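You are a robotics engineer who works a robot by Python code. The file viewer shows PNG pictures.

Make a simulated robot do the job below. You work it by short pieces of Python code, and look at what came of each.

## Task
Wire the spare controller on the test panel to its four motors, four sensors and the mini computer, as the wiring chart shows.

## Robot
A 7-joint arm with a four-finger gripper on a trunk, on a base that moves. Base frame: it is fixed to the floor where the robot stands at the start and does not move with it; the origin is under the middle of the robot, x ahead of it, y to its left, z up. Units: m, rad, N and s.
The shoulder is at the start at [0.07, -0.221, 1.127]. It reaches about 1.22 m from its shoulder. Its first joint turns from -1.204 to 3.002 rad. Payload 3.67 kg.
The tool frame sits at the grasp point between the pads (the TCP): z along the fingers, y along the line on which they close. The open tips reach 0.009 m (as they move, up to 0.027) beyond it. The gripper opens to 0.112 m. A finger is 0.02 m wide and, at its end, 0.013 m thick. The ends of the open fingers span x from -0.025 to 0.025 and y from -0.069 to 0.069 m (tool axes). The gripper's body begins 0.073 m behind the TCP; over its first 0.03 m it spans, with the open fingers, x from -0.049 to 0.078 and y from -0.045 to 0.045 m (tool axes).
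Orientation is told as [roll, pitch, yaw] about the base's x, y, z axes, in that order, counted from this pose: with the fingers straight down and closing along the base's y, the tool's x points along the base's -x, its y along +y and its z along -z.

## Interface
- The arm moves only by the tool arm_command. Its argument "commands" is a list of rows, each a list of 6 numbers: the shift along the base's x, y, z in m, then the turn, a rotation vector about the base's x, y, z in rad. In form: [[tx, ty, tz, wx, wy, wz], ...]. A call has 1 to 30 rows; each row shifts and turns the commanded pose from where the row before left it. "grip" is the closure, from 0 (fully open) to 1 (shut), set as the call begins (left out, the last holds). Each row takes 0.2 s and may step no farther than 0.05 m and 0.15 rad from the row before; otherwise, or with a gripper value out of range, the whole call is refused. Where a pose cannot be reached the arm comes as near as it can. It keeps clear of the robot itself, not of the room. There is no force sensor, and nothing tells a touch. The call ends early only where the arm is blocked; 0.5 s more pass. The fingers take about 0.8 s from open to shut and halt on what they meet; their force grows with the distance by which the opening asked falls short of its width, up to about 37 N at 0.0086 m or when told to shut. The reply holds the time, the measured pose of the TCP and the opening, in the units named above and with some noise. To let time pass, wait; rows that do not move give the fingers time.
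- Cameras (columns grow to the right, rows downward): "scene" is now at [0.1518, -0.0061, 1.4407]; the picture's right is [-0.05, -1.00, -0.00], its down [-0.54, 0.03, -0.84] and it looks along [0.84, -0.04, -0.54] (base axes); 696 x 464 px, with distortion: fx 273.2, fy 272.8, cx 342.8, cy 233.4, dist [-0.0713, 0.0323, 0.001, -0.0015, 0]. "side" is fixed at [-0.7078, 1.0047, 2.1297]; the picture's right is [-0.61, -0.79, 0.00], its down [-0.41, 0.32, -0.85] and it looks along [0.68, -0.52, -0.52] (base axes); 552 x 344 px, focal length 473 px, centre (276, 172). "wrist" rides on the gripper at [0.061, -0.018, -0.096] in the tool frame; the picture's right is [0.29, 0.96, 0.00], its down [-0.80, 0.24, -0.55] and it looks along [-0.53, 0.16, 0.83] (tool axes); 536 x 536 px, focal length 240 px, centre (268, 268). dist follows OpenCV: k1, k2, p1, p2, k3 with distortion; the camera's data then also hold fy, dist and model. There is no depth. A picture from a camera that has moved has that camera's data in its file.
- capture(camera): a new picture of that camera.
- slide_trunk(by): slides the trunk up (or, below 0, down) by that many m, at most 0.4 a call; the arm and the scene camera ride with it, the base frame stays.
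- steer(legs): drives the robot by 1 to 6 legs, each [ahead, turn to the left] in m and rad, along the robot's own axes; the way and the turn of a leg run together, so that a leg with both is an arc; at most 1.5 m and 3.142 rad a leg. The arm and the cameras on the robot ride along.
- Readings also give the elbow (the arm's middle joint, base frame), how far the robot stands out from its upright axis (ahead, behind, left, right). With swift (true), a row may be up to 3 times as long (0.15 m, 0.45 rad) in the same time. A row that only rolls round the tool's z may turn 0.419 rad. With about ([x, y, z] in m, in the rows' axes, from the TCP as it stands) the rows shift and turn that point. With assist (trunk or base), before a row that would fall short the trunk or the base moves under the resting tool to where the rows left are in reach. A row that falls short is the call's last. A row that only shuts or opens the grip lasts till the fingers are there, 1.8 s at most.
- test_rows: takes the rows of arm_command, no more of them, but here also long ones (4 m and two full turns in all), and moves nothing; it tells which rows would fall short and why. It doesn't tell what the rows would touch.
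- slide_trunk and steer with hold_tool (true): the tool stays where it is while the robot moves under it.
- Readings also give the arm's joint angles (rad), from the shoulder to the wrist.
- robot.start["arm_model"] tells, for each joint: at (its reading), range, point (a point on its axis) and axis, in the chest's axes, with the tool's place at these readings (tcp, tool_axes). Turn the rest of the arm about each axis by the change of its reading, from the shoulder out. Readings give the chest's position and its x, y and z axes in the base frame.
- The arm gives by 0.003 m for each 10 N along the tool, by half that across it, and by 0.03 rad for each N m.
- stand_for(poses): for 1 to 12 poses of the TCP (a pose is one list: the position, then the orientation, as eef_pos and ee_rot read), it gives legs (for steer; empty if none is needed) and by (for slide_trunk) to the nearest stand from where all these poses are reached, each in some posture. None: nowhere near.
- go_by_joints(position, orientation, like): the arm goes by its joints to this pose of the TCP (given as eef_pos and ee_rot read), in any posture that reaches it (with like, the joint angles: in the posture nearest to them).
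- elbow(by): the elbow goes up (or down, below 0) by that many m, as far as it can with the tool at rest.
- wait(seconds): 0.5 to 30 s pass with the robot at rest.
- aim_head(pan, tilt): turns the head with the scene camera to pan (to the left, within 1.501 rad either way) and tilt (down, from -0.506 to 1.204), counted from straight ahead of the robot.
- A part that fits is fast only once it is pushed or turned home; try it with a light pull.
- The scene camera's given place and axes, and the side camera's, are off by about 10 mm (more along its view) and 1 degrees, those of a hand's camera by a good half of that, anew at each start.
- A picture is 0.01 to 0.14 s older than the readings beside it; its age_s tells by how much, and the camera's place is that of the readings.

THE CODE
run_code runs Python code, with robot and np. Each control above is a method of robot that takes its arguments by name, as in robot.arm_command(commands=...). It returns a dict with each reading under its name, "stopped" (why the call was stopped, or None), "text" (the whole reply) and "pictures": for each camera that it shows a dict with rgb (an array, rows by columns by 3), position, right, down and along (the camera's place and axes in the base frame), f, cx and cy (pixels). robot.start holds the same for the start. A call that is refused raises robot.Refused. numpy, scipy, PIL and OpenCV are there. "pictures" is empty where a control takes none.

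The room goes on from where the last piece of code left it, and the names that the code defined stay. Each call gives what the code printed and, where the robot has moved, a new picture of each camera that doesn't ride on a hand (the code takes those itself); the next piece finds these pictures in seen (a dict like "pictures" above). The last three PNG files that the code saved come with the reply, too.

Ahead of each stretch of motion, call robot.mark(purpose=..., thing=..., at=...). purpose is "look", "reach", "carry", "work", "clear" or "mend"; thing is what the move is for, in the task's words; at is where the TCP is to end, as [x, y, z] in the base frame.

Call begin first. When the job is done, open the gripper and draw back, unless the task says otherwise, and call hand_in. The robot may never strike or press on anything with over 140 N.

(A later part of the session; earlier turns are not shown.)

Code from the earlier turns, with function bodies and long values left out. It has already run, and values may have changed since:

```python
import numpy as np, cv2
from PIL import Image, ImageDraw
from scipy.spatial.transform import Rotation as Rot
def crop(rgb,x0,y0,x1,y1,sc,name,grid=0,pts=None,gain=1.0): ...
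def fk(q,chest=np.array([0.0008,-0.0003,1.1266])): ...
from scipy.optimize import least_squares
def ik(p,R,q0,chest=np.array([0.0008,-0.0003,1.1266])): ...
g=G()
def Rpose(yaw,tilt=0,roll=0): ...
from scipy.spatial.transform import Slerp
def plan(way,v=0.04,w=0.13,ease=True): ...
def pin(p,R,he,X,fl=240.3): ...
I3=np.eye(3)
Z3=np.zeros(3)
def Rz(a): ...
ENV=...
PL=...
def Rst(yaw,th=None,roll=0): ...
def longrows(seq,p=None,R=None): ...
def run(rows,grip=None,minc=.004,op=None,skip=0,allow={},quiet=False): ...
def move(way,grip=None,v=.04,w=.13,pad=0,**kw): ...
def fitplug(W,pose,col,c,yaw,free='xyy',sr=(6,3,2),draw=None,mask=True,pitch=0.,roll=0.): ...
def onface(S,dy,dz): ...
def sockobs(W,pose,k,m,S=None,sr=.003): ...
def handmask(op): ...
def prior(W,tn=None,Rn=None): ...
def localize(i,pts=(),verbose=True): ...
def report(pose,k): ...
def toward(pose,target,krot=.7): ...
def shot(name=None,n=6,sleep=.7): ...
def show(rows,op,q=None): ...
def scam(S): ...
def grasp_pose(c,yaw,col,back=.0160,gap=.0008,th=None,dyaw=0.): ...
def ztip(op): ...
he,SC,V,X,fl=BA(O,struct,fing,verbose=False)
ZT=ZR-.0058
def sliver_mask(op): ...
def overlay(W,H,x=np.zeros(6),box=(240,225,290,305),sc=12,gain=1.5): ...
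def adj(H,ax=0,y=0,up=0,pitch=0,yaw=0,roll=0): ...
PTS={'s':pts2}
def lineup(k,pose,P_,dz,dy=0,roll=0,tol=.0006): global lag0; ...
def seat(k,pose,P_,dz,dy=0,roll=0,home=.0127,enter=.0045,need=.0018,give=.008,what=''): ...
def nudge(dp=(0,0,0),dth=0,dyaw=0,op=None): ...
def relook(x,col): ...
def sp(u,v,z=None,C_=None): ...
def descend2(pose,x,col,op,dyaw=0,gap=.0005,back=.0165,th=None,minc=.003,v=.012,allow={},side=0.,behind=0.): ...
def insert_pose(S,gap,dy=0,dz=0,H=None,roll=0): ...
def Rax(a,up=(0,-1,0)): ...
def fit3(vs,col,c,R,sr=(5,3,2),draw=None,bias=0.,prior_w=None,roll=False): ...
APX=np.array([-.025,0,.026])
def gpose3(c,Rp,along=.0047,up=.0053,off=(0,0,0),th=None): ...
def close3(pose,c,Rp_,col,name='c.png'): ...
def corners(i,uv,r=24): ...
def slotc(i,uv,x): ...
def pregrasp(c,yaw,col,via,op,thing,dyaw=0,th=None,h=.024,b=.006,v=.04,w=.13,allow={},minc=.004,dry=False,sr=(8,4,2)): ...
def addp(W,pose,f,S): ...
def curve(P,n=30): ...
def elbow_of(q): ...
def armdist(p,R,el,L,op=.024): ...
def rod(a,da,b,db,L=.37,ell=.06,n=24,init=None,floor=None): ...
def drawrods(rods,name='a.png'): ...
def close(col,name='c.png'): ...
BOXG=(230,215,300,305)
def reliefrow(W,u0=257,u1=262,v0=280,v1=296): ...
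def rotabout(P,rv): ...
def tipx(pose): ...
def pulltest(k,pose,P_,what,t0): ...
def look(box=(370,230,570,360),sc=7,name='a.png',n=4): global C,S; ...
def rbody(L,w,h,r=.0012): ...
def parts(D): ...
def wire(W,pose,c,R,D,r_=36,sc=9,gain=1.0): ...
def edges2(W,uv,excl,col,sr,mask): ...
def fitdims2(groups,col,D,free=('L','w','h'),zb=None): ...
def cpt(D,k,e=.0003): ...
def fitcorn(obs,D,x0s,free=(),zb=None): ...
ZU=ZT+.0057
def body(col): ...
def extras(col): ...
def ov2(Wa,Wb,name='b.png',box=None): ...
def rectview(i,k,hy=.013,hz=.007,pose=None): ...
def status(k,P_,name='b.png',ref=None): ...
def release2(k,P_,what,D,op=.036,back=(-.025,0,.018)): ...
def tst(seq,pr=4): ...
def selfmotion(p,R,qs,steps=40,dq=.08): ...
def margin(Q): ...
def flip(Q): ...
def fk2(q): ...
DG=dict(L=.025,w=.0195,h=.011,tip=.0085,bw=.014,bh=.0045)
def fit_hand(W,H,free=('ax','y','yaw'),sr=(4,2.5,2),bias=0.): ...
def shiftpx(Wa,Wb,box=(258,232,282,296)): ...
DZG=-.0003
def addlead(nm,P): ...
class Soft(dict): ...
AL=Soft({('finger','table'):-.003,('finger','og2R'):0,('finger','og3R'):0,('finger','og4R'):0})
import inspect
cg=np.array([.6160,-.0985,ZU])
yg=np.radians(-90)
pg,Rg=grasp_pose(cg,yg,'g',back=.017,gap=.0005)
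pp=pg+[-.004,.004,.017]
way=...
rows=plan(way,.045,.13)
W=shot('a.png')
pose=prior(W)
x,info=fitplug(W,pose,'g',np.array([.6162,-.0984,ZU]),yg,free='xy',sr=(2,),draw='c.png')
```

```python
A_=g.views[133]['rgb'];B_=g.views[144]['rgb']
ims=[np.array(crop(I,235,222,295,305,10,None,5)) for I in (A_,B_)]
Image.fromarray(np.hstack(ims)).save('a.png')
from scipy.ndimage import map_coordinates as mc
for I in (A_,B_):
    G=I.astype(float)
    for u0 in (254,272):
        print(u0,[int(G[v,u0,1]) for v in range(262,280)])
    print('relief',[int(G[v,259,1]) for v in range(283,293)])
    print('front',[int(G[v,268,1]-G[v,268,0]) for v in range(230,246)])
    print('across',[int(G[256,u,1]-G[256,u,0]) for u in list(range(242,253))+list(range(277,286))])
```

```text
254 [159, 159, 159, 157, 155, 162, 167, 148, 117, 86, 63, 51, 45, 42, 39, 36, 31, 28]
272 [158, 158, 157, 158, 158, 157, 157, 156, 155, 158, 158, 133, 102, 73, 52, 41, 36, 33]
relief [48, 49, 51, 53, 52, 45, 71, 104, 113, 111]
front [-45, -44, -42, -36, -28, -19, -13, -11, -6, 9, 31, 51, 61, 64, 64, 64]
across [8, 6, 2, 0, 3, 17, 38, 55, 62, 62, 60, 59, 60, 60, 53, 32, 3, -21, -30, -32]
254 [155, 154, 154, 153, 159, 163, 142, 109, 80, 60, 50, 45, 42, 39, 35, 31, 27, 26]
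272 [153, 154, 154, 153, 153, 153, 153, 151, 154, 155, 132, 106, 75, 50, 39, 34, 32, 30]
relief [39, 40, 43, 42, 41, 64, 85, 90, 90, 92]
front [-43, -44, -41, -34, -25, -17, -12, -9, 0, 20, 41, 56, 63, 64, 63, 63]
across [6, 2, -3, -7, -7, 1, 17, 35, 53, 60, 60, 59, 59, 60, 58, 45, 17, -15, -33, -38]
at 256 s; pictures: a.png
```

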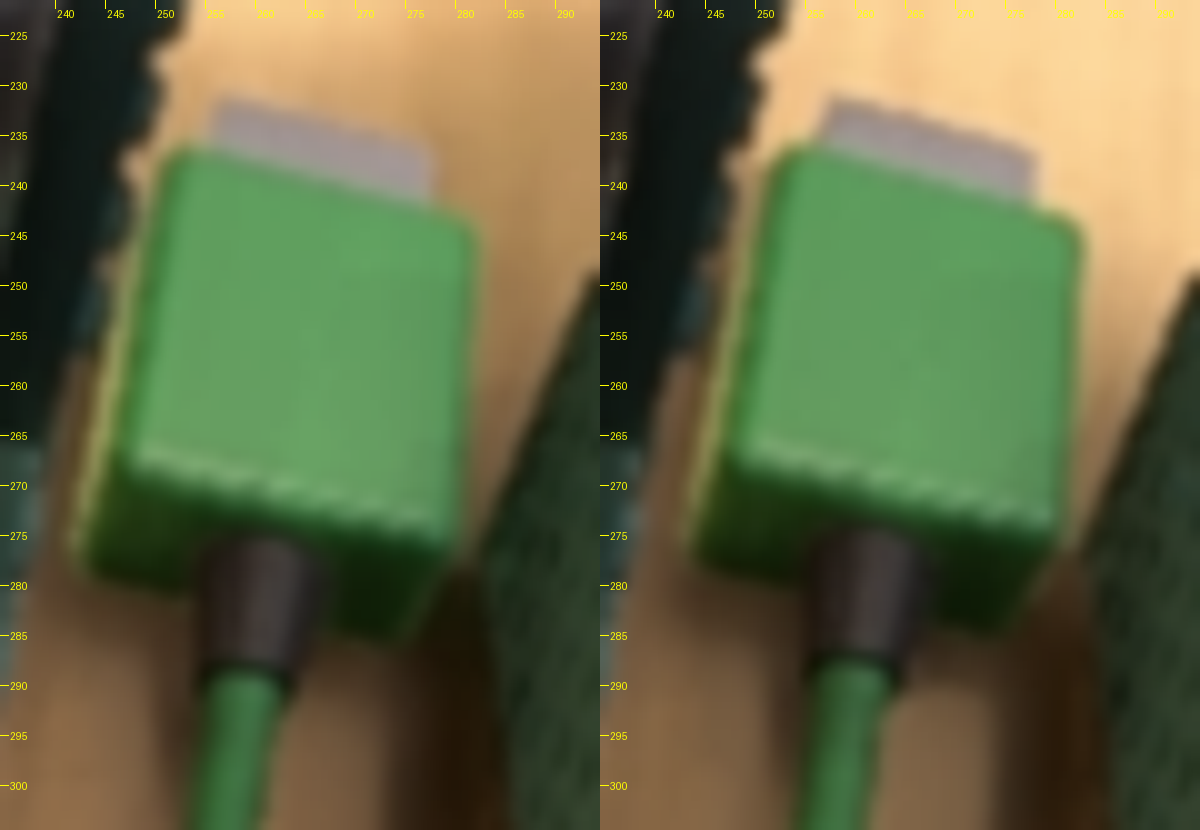

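```python
H3=g.H;ref3=g.ref
close('g');del ENV['og4R']
def relfit(Wa,Ha,Wb,prior_=(0,0,0),sig=(3,3,3)):
    """translation (plug axes, mm) and yaw that carry the plug of view a onto view b (top face, rear face, relief)"""
    D=PL[Ha['col']];L,w,h=D['L'],D['w'],D['h']
    xs,ys=np.meshgrid(np.arange(-L/2-.0008,L/2+.0025,.0003),np.arange(-w/2-.001,w/2*.35,.0004));P1=np.c_[xs.ravel(),ys.ravel(),np.full(xs.size,h/2)]
    xs,ys=np.meshgrid(np.arange(-L/2-.012,-L/2-.003,.0003),np.arange(-.0035,.0036,.0004));P2=np.c_[xs.ravel(),ys.ravel(),np.full(xs.size,.0015)]
    Q=np.r_[P1,P2]
    def sm(W,H):
        uv=pin(Z3,I3,he,Q@H['R'].T+H['c']);I=W['rgb'].astype(float);s=I.sum(2)+30
        a=mc((I[...,1]-.5*(I[...,0]+I[...,2]))/s,[uv[:,1],uv[:,0]],order=1);b=mc(np.log(s),[uv[:,1],uv[:,0]],order=1)
        return np.r_[(a-a.mean())/a.std(),(b-b.mean())/b.std()]
    a=sm(Wa,Ha)
    mk=lambda d:dict(Ha,c=Ha['c']+Ha['R']@d[:3]*1e-3,R=Ha['R']@Rz(np.radians(d[3])))
    z=least_squares(lambda d:np.r_[(sm(Wb,mk(d))-a)*.3,(d[:3]-prior_)/np.array(sig),d[3]/2],np.r_[prior_,0.]+.01,jac='3-point',loss='soft_l1',f_scale=.1)
    print('rel',z.x.round(2),'res',np.sqrt(np.mean(z.fun**2)).round(3));return mk(z.x)
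Ha=relfit(ref3,H3,g.ref,(1.5,0,-1.7));Hb=relfit(ref3,H3,g.ref,(0,0,0))
for H in (g.H,Ha,Hb): print((H['R'].T@(H['c']-APX)*1e3).round(2))
Image.fromarray(np.hstack([overlay(ref3,H3,box=BOXG,sc=9),overlay(g.ref,Ha,box=BOXG,sc=9)])).save('c.png')
```

```text
t 256.9 pos [ 0.6174 -0.0761  0.832 ] err [-0.5 -1.3 -1.7] rot [0.73 0.98 0.81] open 0.0199 
view 145 nu 1 diff [4.6, 16.0, 1.9, 4.3]
dz of second reading -0.22 H vs ref [-0.68  0.   -0.55]
rel [ 2.12 -0.18 -1.91 -0.48] res 0.071
rel [ 2.11 -0.18 -1.89 -0.48] res 0.072
[4.28 0.   4.99]
[ 6.23 -0.12  3.18]
[ 6.22 -0.12  3.19]
at 257 s; pictures: scene, side, c.png
```

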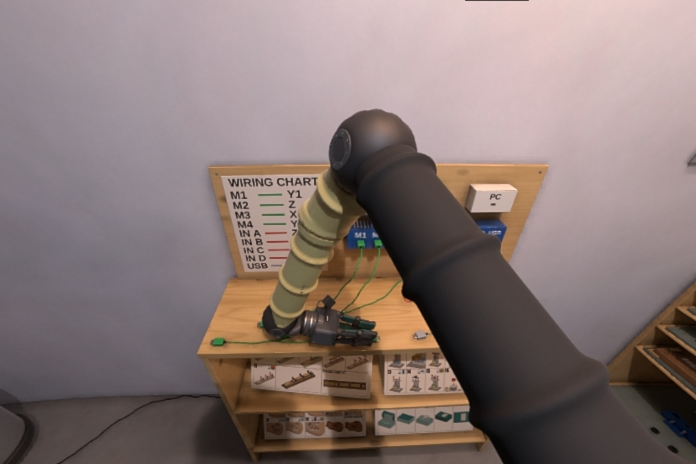

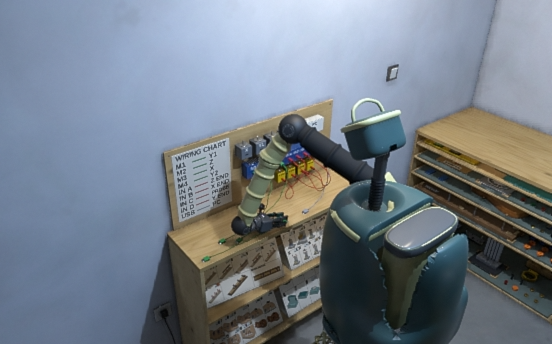

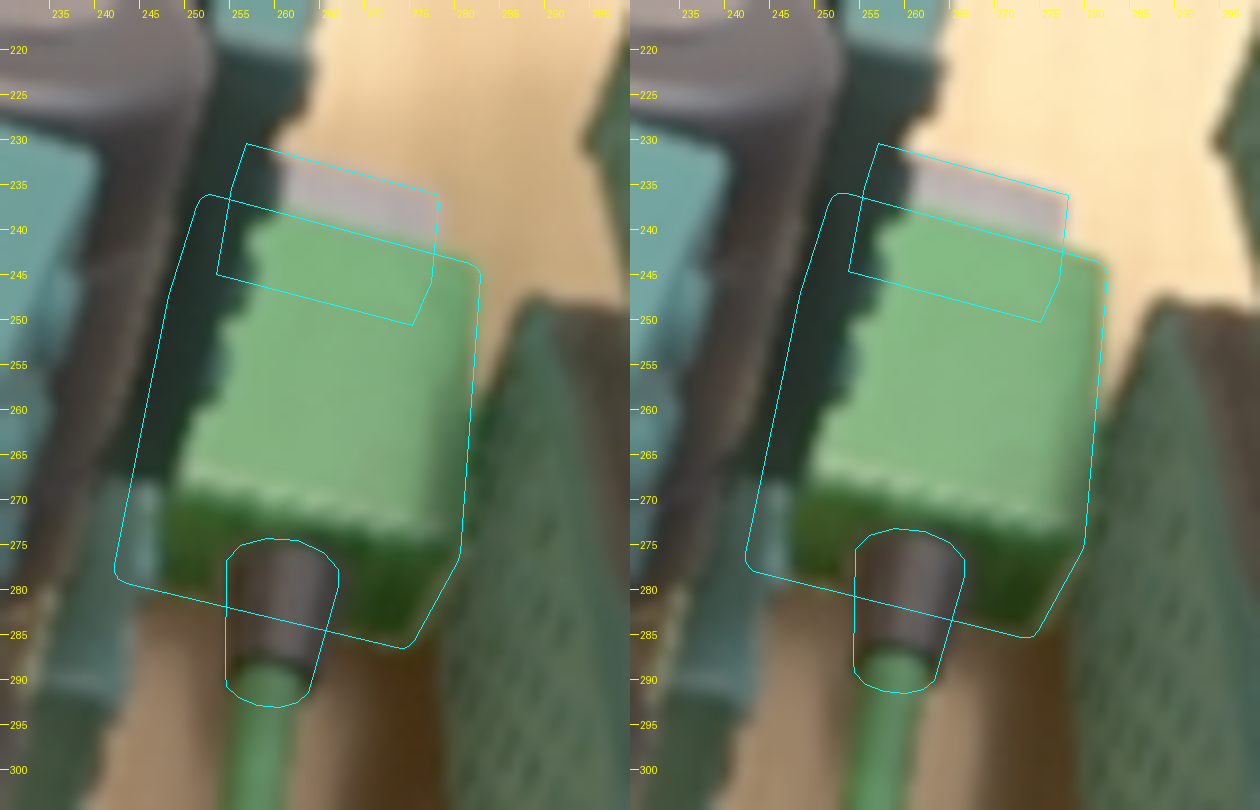

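```python
g.H=adj(Ha,ax=-.2,up=.2,y=.1,yaw=.4)
pi_,Ri_=insert_pose(X['M3'],.025,dz=DZG);print(pi_)
way=[(g.p+[.003,0,.035],g.R),(np.array([.639,-.13,.94]),Rst(-68,65)),(np.array([.688,-.195,1.003]),Rst(-26,69)),(pi_,Ri_)]
rows=plan(way,.04,.13);q0=np.array(g.last['joint angles']);show(rows,.02,q0)
robot.mark(purpose='carry',thing='green lead plug to the M3 socket',at=pi_.tolist())
r=run(rows,allow=AL,minc=.002)
W=shot('a.png');pose=localize(len(g.views)-1,PTS['c']);report(pose,'M3');ov2(g.ref,W,'b.png')
```

```text
[ 0.75132171 -0.17933147  1.00945524]
15 every row is in reach [(('finger', 'l4_0'), -1, 14), (('finger', 'table'), 8, 1), (('palm', 'l2_15'), 14, 1)]
[[ 2.1  -0.29  0.48  1.78  2.03  1.67  3.    0.  ]
 [ 2.3  -0.16  0.53  2.02  1.77  1.51  2.88  0.  ]
 [ 2.44 -0.07  0.47  2.22  1.38  1.35  2.83  0.  ]
 [ 2.52  0.04  0.36  2.35  0.9   1.23  2.81  0.  ]
 [ 2.52  0.15  0.25  2.35  0.39  1.15  2.8   0.  ]]
clear [('finger/l4_0', -0.5, 14), ('finger/table', 7.6, 1), ('palm/l2_15', 14.2, 1)] rows 15
t 260.4 pos [ 0.7501 -0.1798  1.0104] err [-1.2 -0.5  0.9] rot [-0.81  0.87  0.62] open 0.0199 ('q', [2.456, 0.365, 0.311, 2.309, 0.169, 1.094, 2.597], 'el', [0.4062, -0.3949, 1.4862], 'ch', [0.0002, -0.0002, 1.1312])
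view 146 nu 1 diff [9.7, 17.6, 9.5, 18.8]
loc [] 10 patches; shift [-1.3  -0.77 -0.27] [-0.05  0.    0.03] rms px 0.04
tip vs M3 mm [-28.34  -1.19  -0.95] deg [-0.83  0.42  0.59]
at 260 s; pictures: scene, side, a.png, b.png
```

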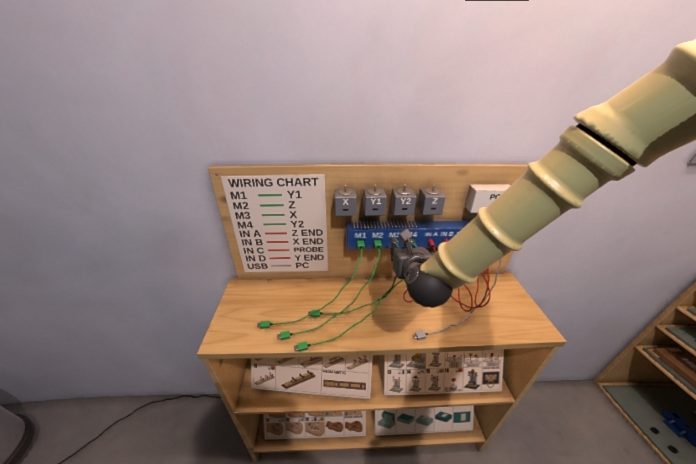

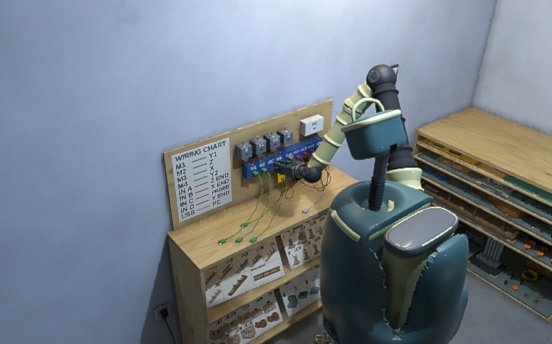

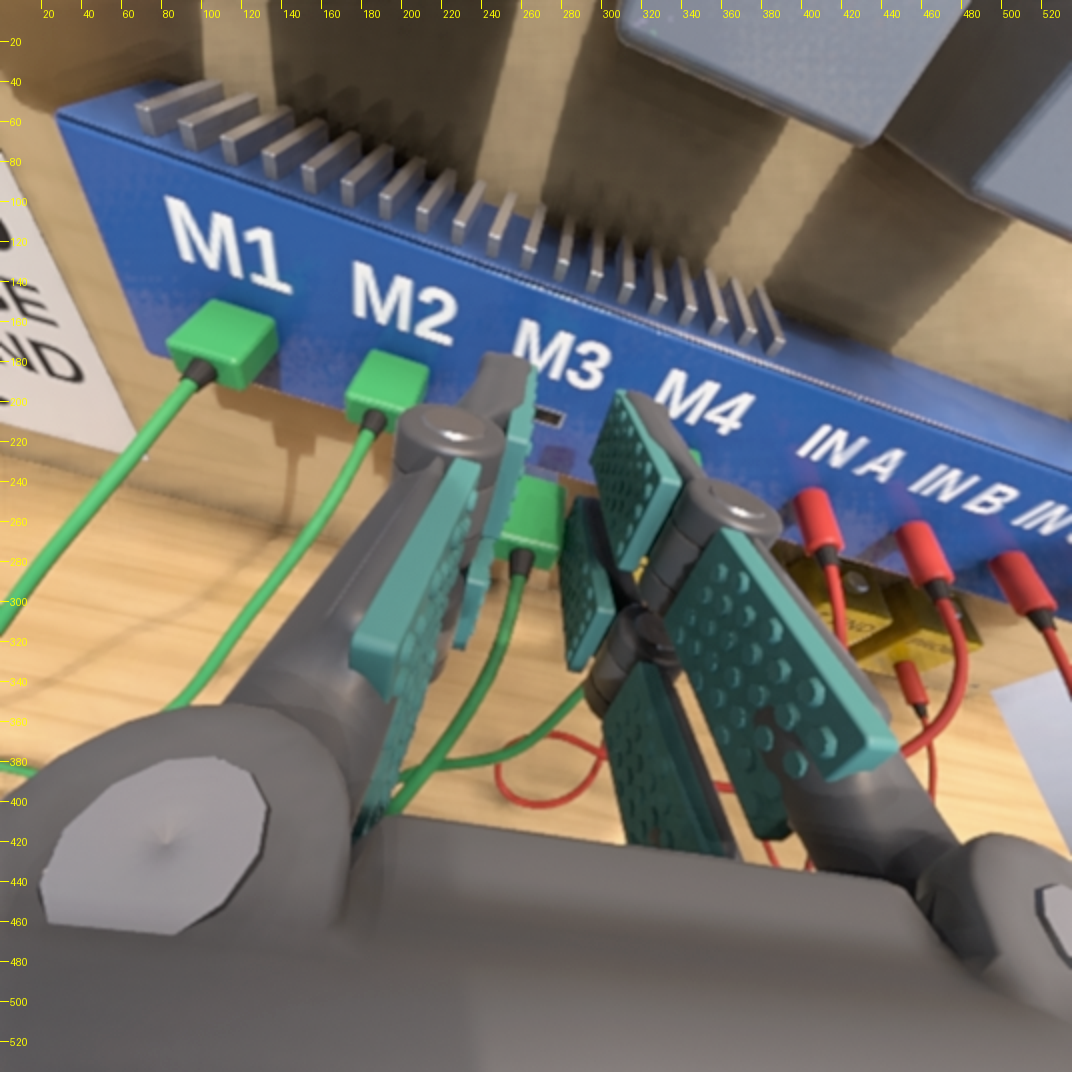

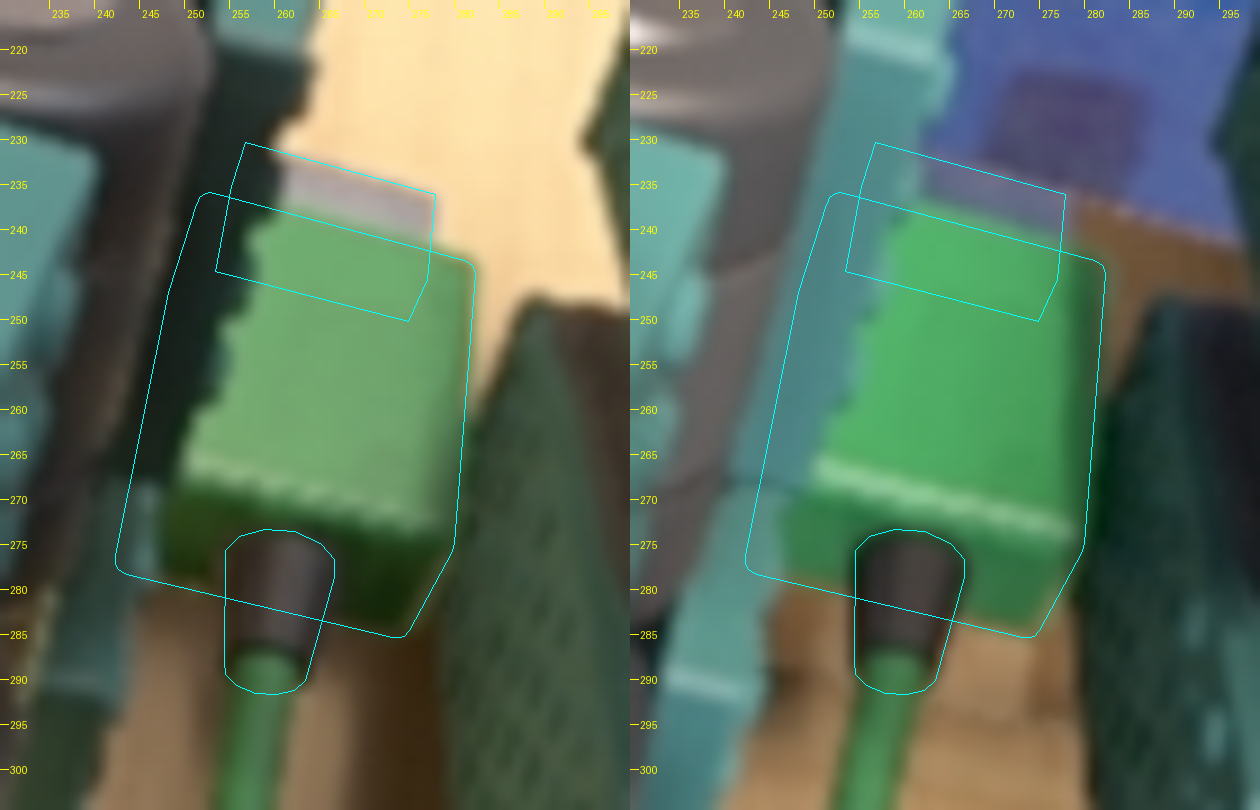

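```python
Hc=relfit(g.views[135],H3,W,(1.5,0,-1.7));print((Hc['R'].T@(Hc['c']-APX)*1e3).round(2))
keep={k:ENV.pop(k) for k in ('l4_0',)}
addp(W,pose,'c',X['C'])
robot.mark(purpose='carry',thing='green lead plug to the M3 socket',at=insert_pose(X['M3'],.003,dz=DZG)[0].tolist())
pose=lineup('M3',pose,PTS['c'],DZG,tol=.0004)
pose,ok=seat('M3',pose,PTS['c'],DZG,home=.008,enter=.005,need=.001,give=.008,what='the M3 socket')
print(ok)
```

```text
rel [ 1.33 -0.26 -0.94 -1.45] res 0.065
[ 5.44 -0.11  4.14]
c 18
t 261.6 pos [ 0.7734 -0.1787  1.0083] err [-3.  -0.5 -1.4] rot [-0.94  0.89  0.85] open 0.0199 
view 147 nu 1 diff [5.8, 1.9, 1.7, 2.7]
loc [] 7 patches; shift [-0.71 -0.22  0.72] [-0.05 -0.    0.05] rms px 0.06
tip vs M3 mm [-3.91  1.   -1.46] deg [-0.32 -0.1   0.49]
t 262.2 pos [ 0.775  -0.1809  1.0115] err [-2.2 -1.8  0.8] rot [-0.62  0.59  0.64] open 0.0199 
view 148 nu 1 diff [1.4, 2.7, 7.0, 2.5]
loc [] 7 patches; shift [-0.62  0.35 -0.53] [-0.07  0.    0.09] rms px 0.06
tip vs M3 mm [-1.52 -0.36  0.87] deg [ 0.2  -0.6  -0.02]
t 262.7 pos [ 0.7747 -0.1805  1.0101] err [-1.1 -1.9  0.5] rot [-0.47  0.45  0.63] open 0.0199 
view 149 nu 1 diff [13.8, 5.9, 13.4, 22.2]
loc [] 7 patches; shift [-0.55 -0.59  0.08] [-0.06 -0.    0.07] rms px 0.06
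tip vs M3 mm [-2.34 -0.56 -0.46] deg [ 0.19 -0.53 -0.01]
t 263.6 pos [ 0.7803 -0.1782  1.0098] err [-2.8 -0.1  0. ] rot [-0.47  0.8   0.74] open 0.0199 
view 150 nu 1 diff [2.7, 2.6, 2.0, 9.4]
loc [] 6 patches; shift [-1.12 -0.64 -0.26] [ 0.    0.   -0.03] rms px 0.05
tip vs M3 mm [ 2.41  0.11 -0.46] deg [ 0.19 -0.24 -0.01]
give [ 2.4 -0.1 -0.1]
t 264.9 pos [ 0.7861 -0.1792  1.0104] err [-8.  -1.1  0.6] rot [-0.64  1.31  0.84] open 0.0199 
view 151 nu 1 diff [4.1, 5.1, 2.9, 0.8]
loc [] 6 patches; shift [-0.72  0.19 -0.4 ] [0.03 0.   0.01] rms px 0.06
tip vs M3 mm [ 8.38  0.33 -0.59] deg [0.01 0.35 0.07]
give [ 7.2 -0.4 -0.4]
t 265.8 pos [ 0.7864 -0.1788  1.009 ] err [ 2.  -0.7 -0.8] rot [-0.62  0.34  0.77] open 0.0199 
view 152 nu 1 diff [1.0, 4.3, 3.4, 3.9]
loc [] 6 patches; shift [-0.9  -0.3   0.03] [ 0.07 -0.   -0.05] rms px 0.06
tip vs M3 mm [ 8.36  0.28 -0.51] deg [ 0.04 -0.65 -0.04]
give [-2.  -0.4  0.3]
True
at 266 s; pictures: scene, side, b.png
```

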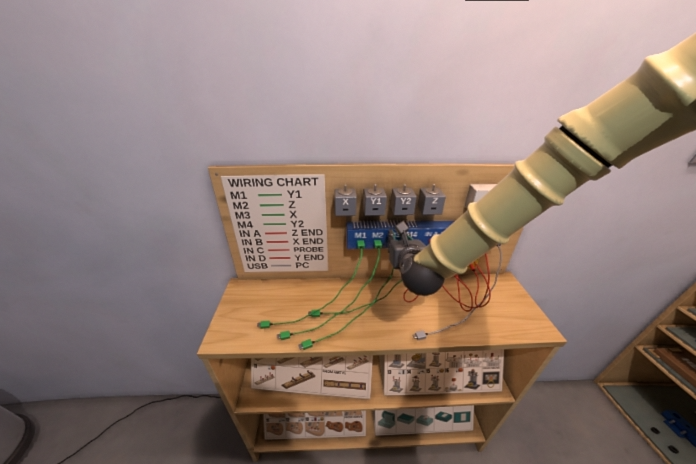

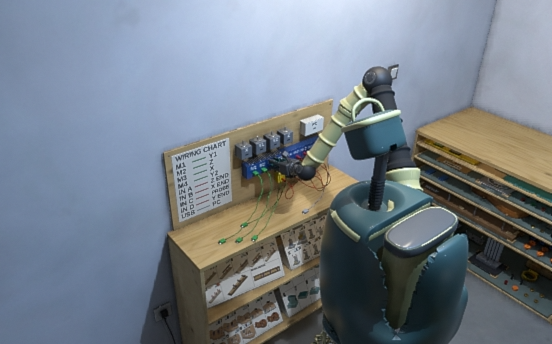

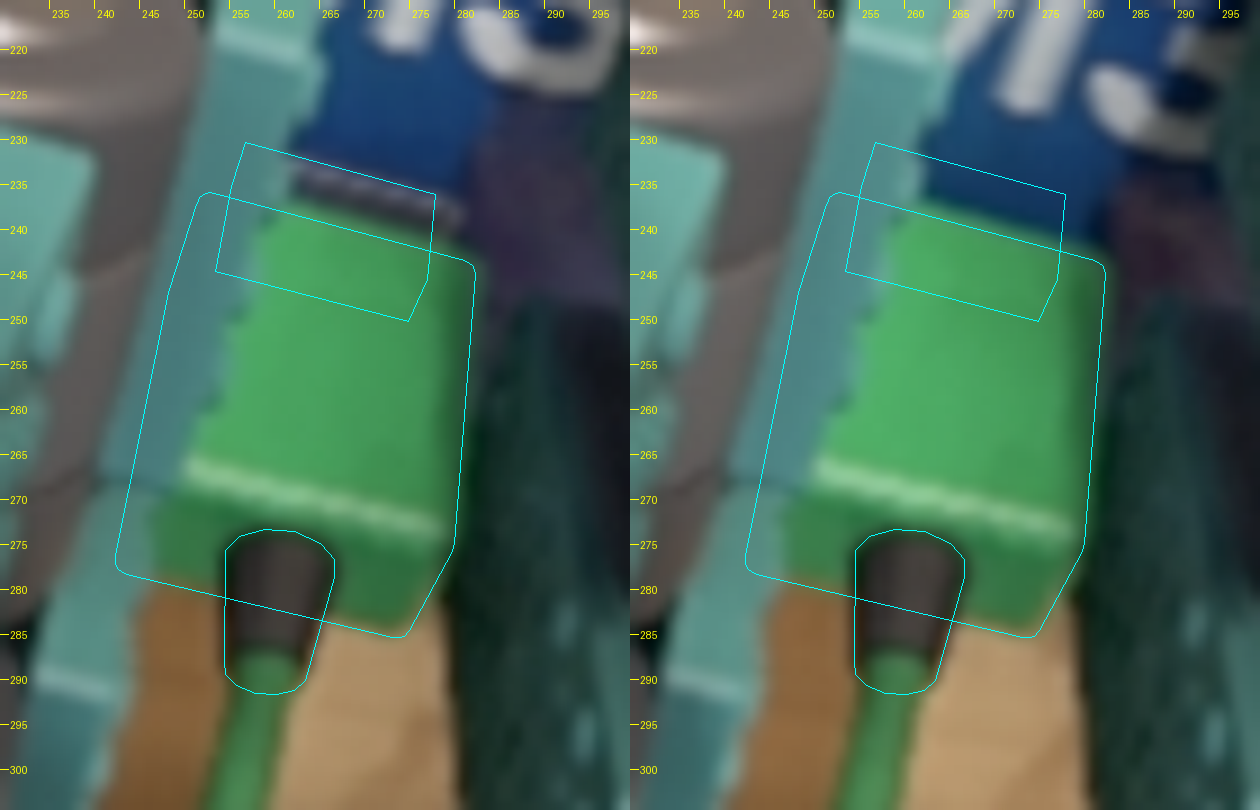

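```python
pose=release2('M3',PTS['c'],'the M3 socket',DG,op=.032)
ENV.update(keep)
look((240,230,500,360),6,name='b.png')
```

```text
t 267.5 pos [ 0.7589 -0.1796  1.0283] err [-0.5 -1.5  0.5] rot [-0.55  0.74  0.71] open 0.0319 
view 153 nu 1 diff [5.7, 5.3, 0.9, 2.7]
loc ['Y2'] 7 patches; shift [-1.    0.35  0.57] [-0.04 -0.05  0.07] rms px 0.13
at 268 s; pictures: scene, side, a.png, c.png, b.png
```

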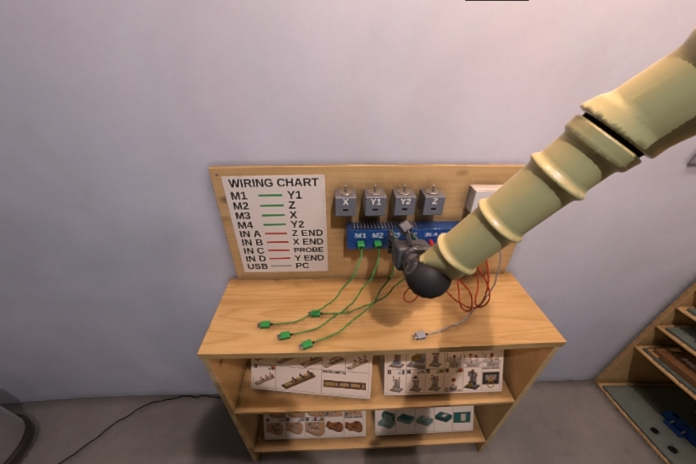

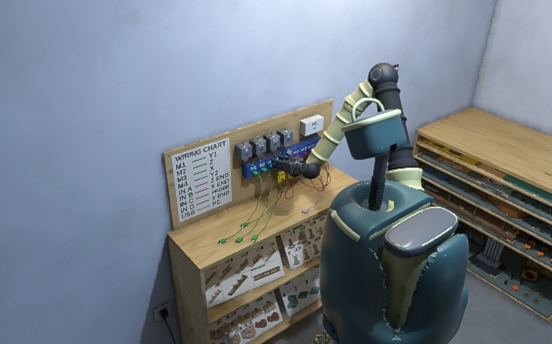

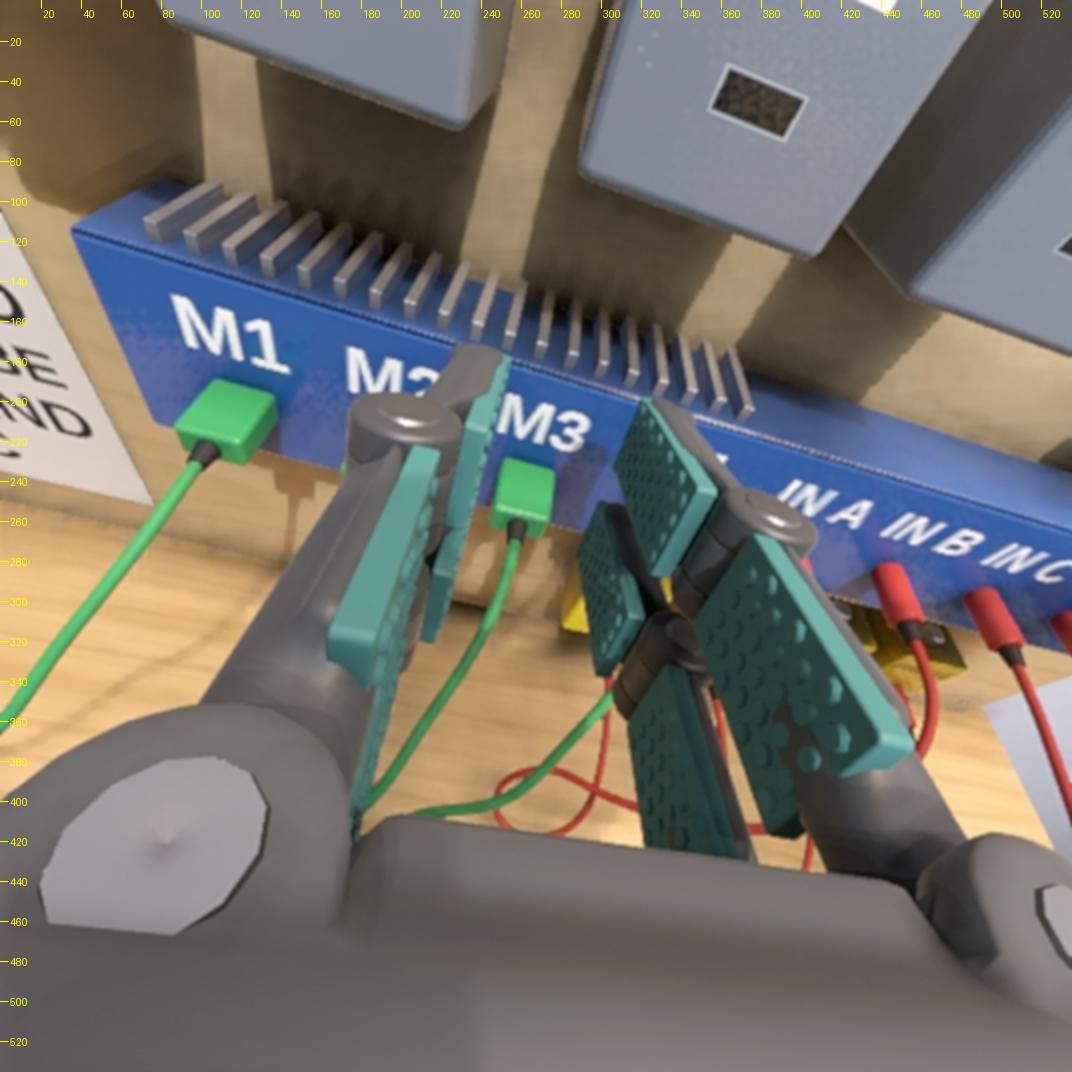

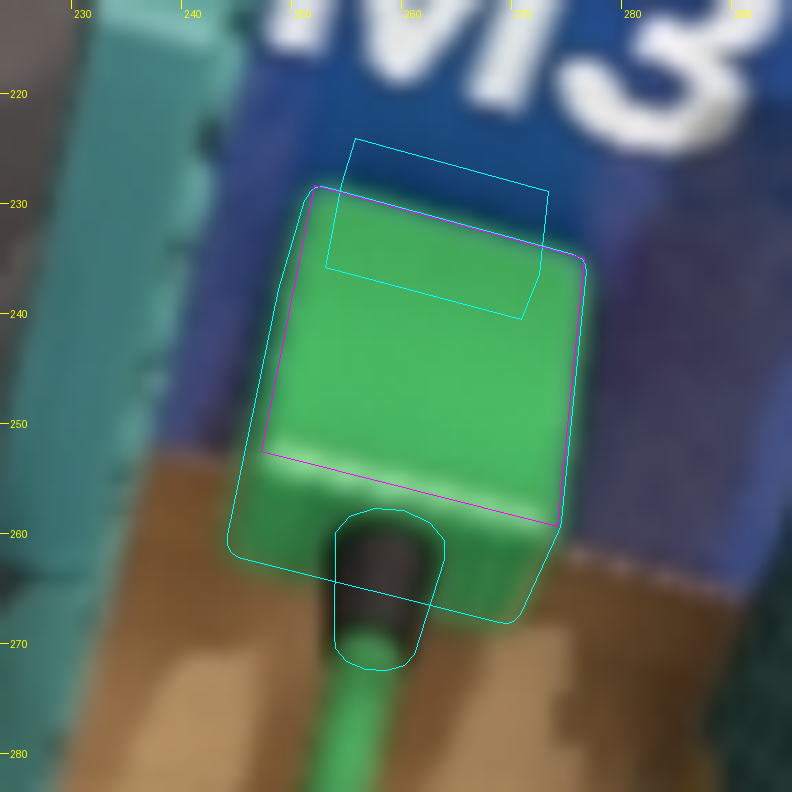

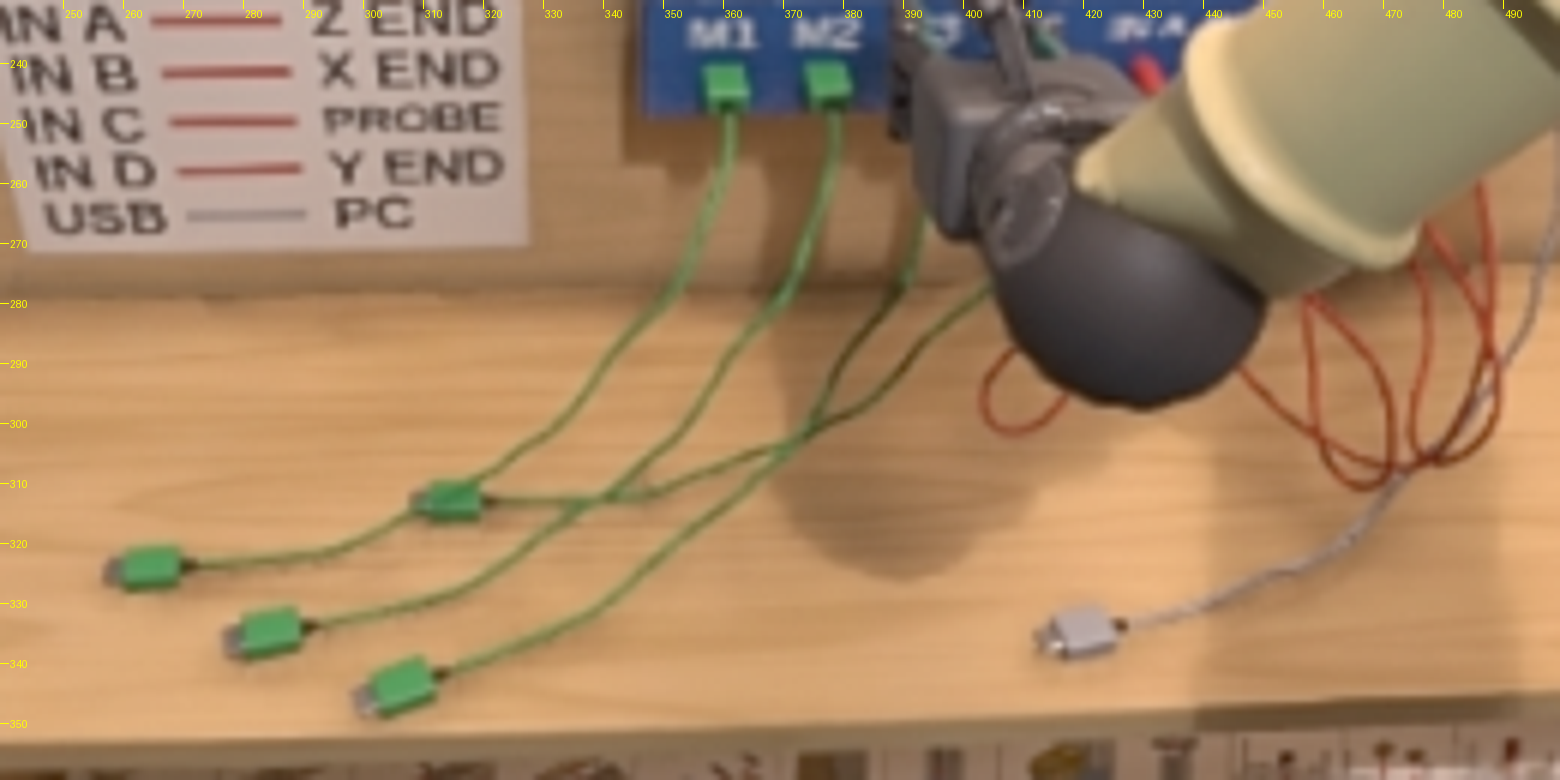

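```python
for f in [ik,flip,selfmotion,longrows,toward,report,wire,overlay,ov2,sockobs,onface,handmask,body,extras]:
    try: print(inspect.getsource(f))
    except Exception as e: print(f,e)
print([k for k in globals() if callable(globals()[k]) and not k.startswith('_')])
FE={}
for nm,(c_,rl,tp) in dict(g4L=((306.5,344),(313,341.7),(299.5,346.7)),g3L=((285,334.8),(291.5,333.8),(277.5,336.2)),g2L=((264.9,324.1),(271.3,323.7),(257.7,324.7)),g1L=((315.1,312.9),(321.5,312.9),(308.5,313)),uL=((420,334.6),(426.3,333.6),(412.7,336))).items():
    d=sp(*tp,ZU)-sp(*rl,ZU);FE[nm]=(sp(*c_,ZU),np.arctan2(d[1],d[0]));print(nm,FE[nm][0].round(4),np.degrees(FE[nm][1]).round(1))
print(g.last['joint angles'],g.p)
```

```text
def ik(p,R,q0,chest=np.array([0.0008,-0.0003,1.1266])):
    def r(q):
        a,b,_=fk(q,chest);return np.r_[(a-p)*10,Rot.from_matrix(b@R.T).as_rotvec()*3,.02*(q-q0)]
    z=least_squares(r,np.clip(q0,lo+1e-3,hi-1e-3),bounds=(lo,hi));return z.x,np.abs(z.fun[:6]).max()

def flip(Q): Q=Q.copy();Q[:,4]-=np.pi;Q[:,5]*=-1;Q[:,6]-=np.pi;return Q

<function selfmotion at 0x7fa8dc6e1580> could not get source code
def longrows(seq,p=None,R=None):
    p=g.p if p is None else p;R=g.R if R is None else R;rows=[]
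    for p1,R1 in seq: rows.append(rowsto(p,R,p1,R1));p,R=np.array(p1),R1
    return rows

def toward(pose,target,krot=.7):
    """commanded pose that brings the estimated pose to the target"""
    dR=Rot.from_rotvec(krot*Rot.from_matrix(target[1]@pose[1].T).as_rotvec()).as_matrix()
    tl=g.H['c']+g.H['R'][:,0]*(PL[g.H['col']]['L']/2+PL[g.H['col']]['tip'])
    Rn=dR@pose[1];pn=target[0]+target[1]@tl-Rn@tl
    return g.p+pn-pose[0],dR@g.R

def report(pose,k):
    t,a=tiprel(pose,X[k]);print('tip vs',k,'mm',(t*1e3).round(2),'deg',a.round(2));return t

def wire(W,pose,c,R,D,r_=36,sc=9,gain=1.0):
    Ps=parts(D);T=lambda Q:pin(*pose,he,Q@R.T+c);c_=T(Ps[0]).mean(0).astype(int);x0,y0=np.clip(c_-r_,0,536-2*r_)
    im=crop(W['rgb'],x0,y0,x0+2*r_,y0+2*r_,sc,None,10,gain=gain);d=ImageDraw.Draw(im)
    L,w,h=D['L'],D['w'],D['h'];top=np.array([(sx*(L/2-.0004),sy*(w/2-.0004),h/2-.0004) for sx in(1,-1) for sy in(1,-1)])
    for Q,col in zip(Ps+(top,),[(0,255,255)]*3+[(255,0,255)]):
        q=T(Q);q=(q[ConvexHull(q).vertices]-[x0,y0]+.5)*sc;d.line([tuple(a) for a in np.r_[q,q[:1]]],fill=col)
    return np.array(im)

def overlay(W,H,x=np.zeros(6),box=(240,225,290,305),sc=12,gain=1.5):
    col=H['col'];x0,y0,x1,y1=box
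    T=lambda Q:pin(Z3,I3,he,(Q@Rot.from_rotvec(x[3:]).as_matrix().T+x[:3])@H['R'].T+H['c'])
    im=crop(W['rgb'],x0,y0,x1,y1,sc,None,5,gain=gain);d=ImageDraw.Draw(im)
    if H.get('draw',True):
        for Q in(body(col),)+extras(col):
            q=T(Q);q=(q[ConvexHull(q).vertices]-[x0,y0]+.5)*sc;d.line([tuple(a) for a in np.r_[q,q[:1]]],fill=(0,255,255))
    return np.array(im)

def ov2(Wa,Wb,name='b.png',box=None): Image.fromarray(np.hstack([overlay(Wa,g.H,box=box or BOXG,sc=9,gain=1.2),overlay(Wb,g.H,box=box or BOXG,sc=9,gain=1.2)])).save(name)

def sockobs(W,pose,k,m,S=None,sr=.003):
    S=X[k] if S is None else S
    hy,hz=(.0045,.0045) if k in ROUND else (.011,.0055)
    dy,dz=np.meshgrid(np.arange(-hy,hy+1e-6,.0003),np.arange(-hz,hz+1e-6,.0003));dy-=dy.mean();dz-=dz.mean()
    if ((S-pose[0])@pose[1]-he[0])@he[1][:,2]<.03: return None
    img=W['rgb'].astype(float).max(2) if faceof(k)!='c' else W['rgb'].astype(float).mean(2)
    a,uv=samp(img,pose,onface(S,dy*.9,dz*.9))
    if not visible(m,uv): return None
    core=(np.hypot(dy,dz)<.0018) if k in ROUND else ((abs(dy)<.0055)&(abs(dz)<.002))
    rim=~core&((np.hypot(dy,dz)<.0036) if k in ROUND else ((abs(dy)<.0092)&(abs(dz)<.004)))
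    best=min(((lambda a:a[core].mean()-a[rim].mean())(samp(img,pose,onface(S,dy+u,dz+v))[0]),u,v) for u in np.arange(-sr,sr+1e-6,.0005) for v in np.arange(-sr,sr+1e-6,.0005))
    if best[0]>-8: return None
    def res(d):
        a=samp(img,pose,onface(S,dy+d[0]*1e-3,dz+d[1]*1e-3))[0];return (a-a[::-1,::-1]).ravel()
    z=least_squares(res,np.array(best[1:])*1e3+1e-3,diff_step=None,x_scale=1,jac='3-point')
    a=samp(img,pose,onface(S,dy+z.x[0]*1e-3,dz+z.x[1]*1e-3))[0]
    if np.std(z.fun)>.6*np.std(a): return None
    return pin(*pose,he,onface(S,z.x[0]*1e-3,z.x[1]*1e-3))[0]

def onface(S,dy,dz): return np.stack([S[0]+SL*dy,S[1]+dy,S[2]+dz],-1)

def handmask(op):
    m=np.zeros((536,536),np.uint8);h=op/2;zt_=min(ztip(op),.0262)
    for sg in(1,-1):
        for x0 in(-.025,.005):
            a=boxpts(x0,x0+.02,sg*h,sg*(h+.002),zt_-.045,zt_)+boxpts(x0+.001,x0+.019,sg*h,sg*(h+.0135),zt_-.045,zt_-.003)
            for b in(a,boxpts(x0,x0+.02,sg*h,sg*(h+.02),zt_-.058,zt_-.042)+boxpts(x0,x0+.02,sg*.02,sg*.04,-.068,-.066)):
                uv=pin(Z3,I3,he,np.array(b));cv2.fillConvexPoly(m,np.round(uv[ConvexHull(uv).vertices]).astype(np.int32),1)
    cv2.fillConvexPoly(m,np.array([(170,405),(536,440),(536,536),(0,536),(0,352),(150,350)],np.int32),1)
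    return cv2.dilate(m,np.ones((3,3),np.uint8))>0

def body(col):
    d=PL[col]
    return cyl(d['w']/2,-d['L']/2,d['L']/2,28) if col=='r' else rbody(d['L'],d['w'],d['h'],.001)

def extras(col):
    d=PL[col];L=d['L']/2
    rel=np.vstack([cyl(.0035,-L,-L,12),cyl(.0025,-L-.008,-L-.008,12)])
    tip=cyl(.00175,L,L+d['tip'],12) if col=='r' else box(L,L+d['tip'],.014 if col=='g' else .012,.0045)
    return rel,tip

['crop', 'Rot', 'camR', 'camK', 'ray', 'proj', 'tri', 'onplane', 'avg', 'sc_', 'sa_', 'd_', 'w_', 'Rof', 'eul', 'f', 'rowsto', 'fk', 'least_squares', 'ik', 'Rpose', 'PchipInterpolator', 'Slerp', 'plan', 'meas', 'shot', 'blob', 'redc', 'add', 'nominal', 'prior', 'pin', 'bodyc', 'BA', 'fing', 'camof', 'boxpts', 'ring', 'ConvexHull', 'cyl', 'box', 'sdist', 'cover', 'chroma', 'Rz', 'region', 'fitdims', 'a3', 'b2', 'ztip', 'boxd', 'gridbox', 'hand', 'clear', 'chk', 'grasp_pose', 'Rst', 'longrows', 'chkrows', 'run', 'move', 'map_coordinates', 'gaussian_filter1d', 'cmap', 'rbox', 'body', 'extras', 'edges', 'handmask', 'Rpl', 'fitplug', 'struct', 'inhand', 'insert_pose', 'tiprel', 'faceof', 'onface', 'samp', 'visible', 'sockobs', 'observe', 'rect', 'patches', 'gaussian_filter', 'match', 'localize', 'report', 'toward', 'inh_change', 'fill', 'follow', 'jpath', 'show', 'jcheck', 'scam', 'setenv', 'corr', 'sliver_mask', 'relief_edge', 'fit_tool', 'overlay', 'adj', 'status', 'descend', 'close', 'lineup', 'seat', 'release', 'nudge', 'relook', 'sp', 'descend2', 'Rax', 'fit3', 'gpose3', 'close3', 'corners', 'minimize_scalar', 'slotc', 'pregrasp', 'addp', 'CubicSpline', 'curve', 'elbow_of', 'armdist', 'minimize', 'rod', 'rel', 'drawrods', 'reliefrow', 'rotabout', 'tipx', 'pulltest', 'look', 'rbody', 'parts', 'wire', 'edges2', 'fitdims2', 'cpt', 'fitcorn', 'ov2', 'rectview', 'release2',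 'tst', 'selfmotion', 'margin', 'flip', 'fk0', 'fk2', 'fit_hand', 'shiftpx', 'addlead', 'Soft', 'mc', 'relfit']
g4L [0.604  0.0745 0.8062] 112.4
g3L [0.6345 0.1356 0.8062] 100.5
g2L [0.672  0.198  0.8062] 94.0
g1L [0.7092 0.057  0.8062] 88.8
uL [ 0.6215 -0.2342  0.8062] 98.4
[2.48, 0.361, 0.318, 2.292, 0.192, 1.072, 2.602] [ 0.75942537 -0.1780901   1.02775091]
at 268 s; pictures: none, as the robot has not moved
```

```python
print([ (o,round(ztip(o),4)) for o in (.02,.026,.03,.034,.04)])
```

```text
(p, R, qs, steps=40, dq=0.08)
[(0.02, np.float64(0.0261)), (0.026, np.float64(0.0263)), (0.03, np.float64(0.0263)), (0.034, np.float64(0.0263)), (0.04, np.float64(0.0261))]
at 268 s; pictures: none, as the robot has not moved
```

```python
CU=.0185
def upose(c,yaw,gap=.0003,cu=CU,dyaw=0):
    R=Rpose(np.degrees(yaw)+dyaw,0);return np.array([c[0],c[1],ZT+gap+.0263])+R[:,0]*cu,R
HU=dict(c=np.array([-CU,0,.0263+.0003-.0057]),R=np.c_[[-1,0,0],[0,1,0],[0,0,-1]].astype(float),col='g')
print(np.linalg.det(HU['R']),Rpose(0,0).round(2))
pit=g.pitch;g.pitch=0
JOB=[('g4L','X'),('g3L','Z'),('g2L','Y1'),('g1L','Y2'),('uL','PC')]
def simseq(q,seq,n=8):
    p,R,_=fk(q);out=[]
    for p1,R1 in seq:
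        S_=Slerp([0,1],Rot.from_matrix([R,R1]));e=0;m=9
        for t in np.linspace(0,1,n+1)[1:]:
            q,e_=ik(p+(p1-p)*t,S_(t).as_matrix(),q);e=max(e,e_);m=min(m,margin(q[None])[0])
        out.append(np.r_[q,e,m,fk(q)[2][3]]);p,R=p1,R1
    return np.array(out)
seq=[]
for a,b in JOB: seq+=[upose(*FE[a]),insert_pose(X[b],-.008,H=HU)]
np.set_printoptions(linewidth=200,suppress=True)
for like in ([1.7,0.3,1.2,1.7,-1.5,-1.3,-0.15],[2.2,0.1,.7,1.7,-1.2,-.7,0],[1.2,0.5,1.6,1.7,-1.5,-1.5,-.5]):
    p1,R1=upose(*FE['g4L']);q1,e=ik(p1+[0,0,.12],R1,np.array(like));print(like,q1.round(2),e)
    print(simseq(q1,seq).round(2))
g.pitch=pit
```

```text
1.0 [[-1.  0.  0.]
 [ 0.  1.  0.]
 [ 0.  0. -1.]]
[1.7, 0.3, 1.2, 1.7, -1.5, -1.3, -0.15] [ 1.85  0.44  1.35  1.98 -1.38 -1.38 -0.47] 4.210638762256875e-05
[[ 1.72  0.42  1.25  1.97 -1.55 -1.28 -0.43  0.    0.53  0.56 -0.4   1.19]
 [ 2.07  0.47  1.28  1.57 -1.13 -1.53  1.02  0.    0.48  0.5  -0.43  1.35]
 [ 1.72  0.29  1.25  1.84 -1.5  -1.26 -0.24  0.    0.52  0.57 -0.34  1.19]
 [ 2.11  0.82  1.21  1.63 -1.21 -1.6   0.76  0.    0.41  0.4  -0.58  1.31]
 [ 1.71  0.17  1.26  1.66 -1.46 -1.27 -0.18  0.    0.47  0.59 -0.27  1.19]
 [ 2.09  0.59  1.24  1.61 -1.15 -1.54  0.94  0.    0.47  0.47 -0.48  1.34]
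 [ 1.73  0.41  1.22  1.76 -1.48 -1.26 -0.24  0.    0.51  0.56 -0.4   1.19]
 [ 2.11  0.71  1.21  1.63 -1.17 -1.56  0.85  0.    0.45  0.43 -0.53  1.33]
 [ 1.82  1.    1.09  2.11 -1.58 -1.28 -0.64  0.    0.41  0.38 -0.64  1.19]
 [ 2.14  0.98  1.16  1.49 -1.27 -1.67  0.47  0.    0.34  0.35 -0.63  1.29]]
[2.2, 0.1, 0.7, 1.7, -1.2, -0.7, 0] [ 2.24  0.27  0.91  1.98 -1.06 -0.97 -0.63] 0.00010695852268942678
[[ 2.11  0.19  0.8   1.97 -1.22 -0.82 -0.53  0.    0.53  0.53 -0.29  1.37]
 [ 2.47  0.19  0.62  1.57 -0.56 -1.14  0.68  0.    0.5   0.41 -0.3   1.51]
 [ 2.08  0.08  0.82  1.84 -1.12 -0.83 -0.37  0.    0.48  0.54 -0.23  1.36]
 [ 2.56  0.48  0.43  1.63 -0.68 -1.17  0.45  0.    0.41  0.36 -0.45  1.5 ]
 [ 2.04 -0.02  0.85  1.66 -1.03 -0.88 -0.33  0.    0.38  0.54 -0.18  1.34]
 [ 2.51  0.28  0.54  1.61 -0.58 -1.13  0.6   0.    0.43  0.39 -0.35  1.51]
 [ 2.08  0.18  0.74  1.76 -1.07 -0.84 -0.38  0.    0.5   0.53 -0.29  1.35]
 [ 2.54  0.38  0.48  1.63 -0.62 -1.14  0.52  0.    0.43  0.38 -0.4   1.51]
 [ 2.28  0.68  0.46  2.11 -1.32 -0.81 -0.7   0.    0.41  0.41 -0.54  1.37]
 [ 2.57  0.64  0.3   1.49 -0.74 -1.26  0.21  0.    0.39  0.33 -0.52  1.47]]
[1.2, 0.5, 1.6, 1.7, -1.5, -1.5, -0.5] [ 1.53  0.46  1.7   1.98 -1.56 -1.69 -0.44] 2.9321425280004476e-05
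[[ 1.41  0.46  1.59  1.97 -1.73 -1.58 -0.45  0.    0.33  0.55 -0.42  1.05]
 [ 1.72  0.49  1.77  1.57 -1.43 -1.84  1.12  0.    0.16  0.54 -0.43  1.21]
 [ 1.43  0.34  1.57  1.84 -1.71 -1.56 -0.25  0.    0.2   0.57 -0.36  1.06]
 [ 1.73  0.84  1.76  1.63 -1.44 -1.87  0.82  0.    0.14  0.44 -0.58  1.19]
 [ 1.45  0.21  1.57  1.66 -1.7  -1.55 -0.18  0.    0.19  0.58 -0.29  1.06]
 [ 1.74  0.62  1.75  1.61 -1.42 -1.84  1.03  0.    0.17  0.51 -0.49  1.21]
 [ 1.44  0.45  1.58  1.76 -1.69 -1.54 -0.24  0.    0.21  0.55 -0.42  1.07]
 [ 1.75  0.73  1.74  1.63 -1.42 -1.84  0.94  0.    0.16  0.47 -0.54  1.2 ]
 [ 1.41  1.05  1.59  2.11 -1.7  -1.51 -0.66  0.    0.2   0.36 -0.65  1.08]
 [ 1.75  1.    1.73  1.49 -1.49 -1.89  0.52  0.    0.11  0.37 -0.64  1.19]]
at 268 s; pictures: none, as the robot has not moved
```

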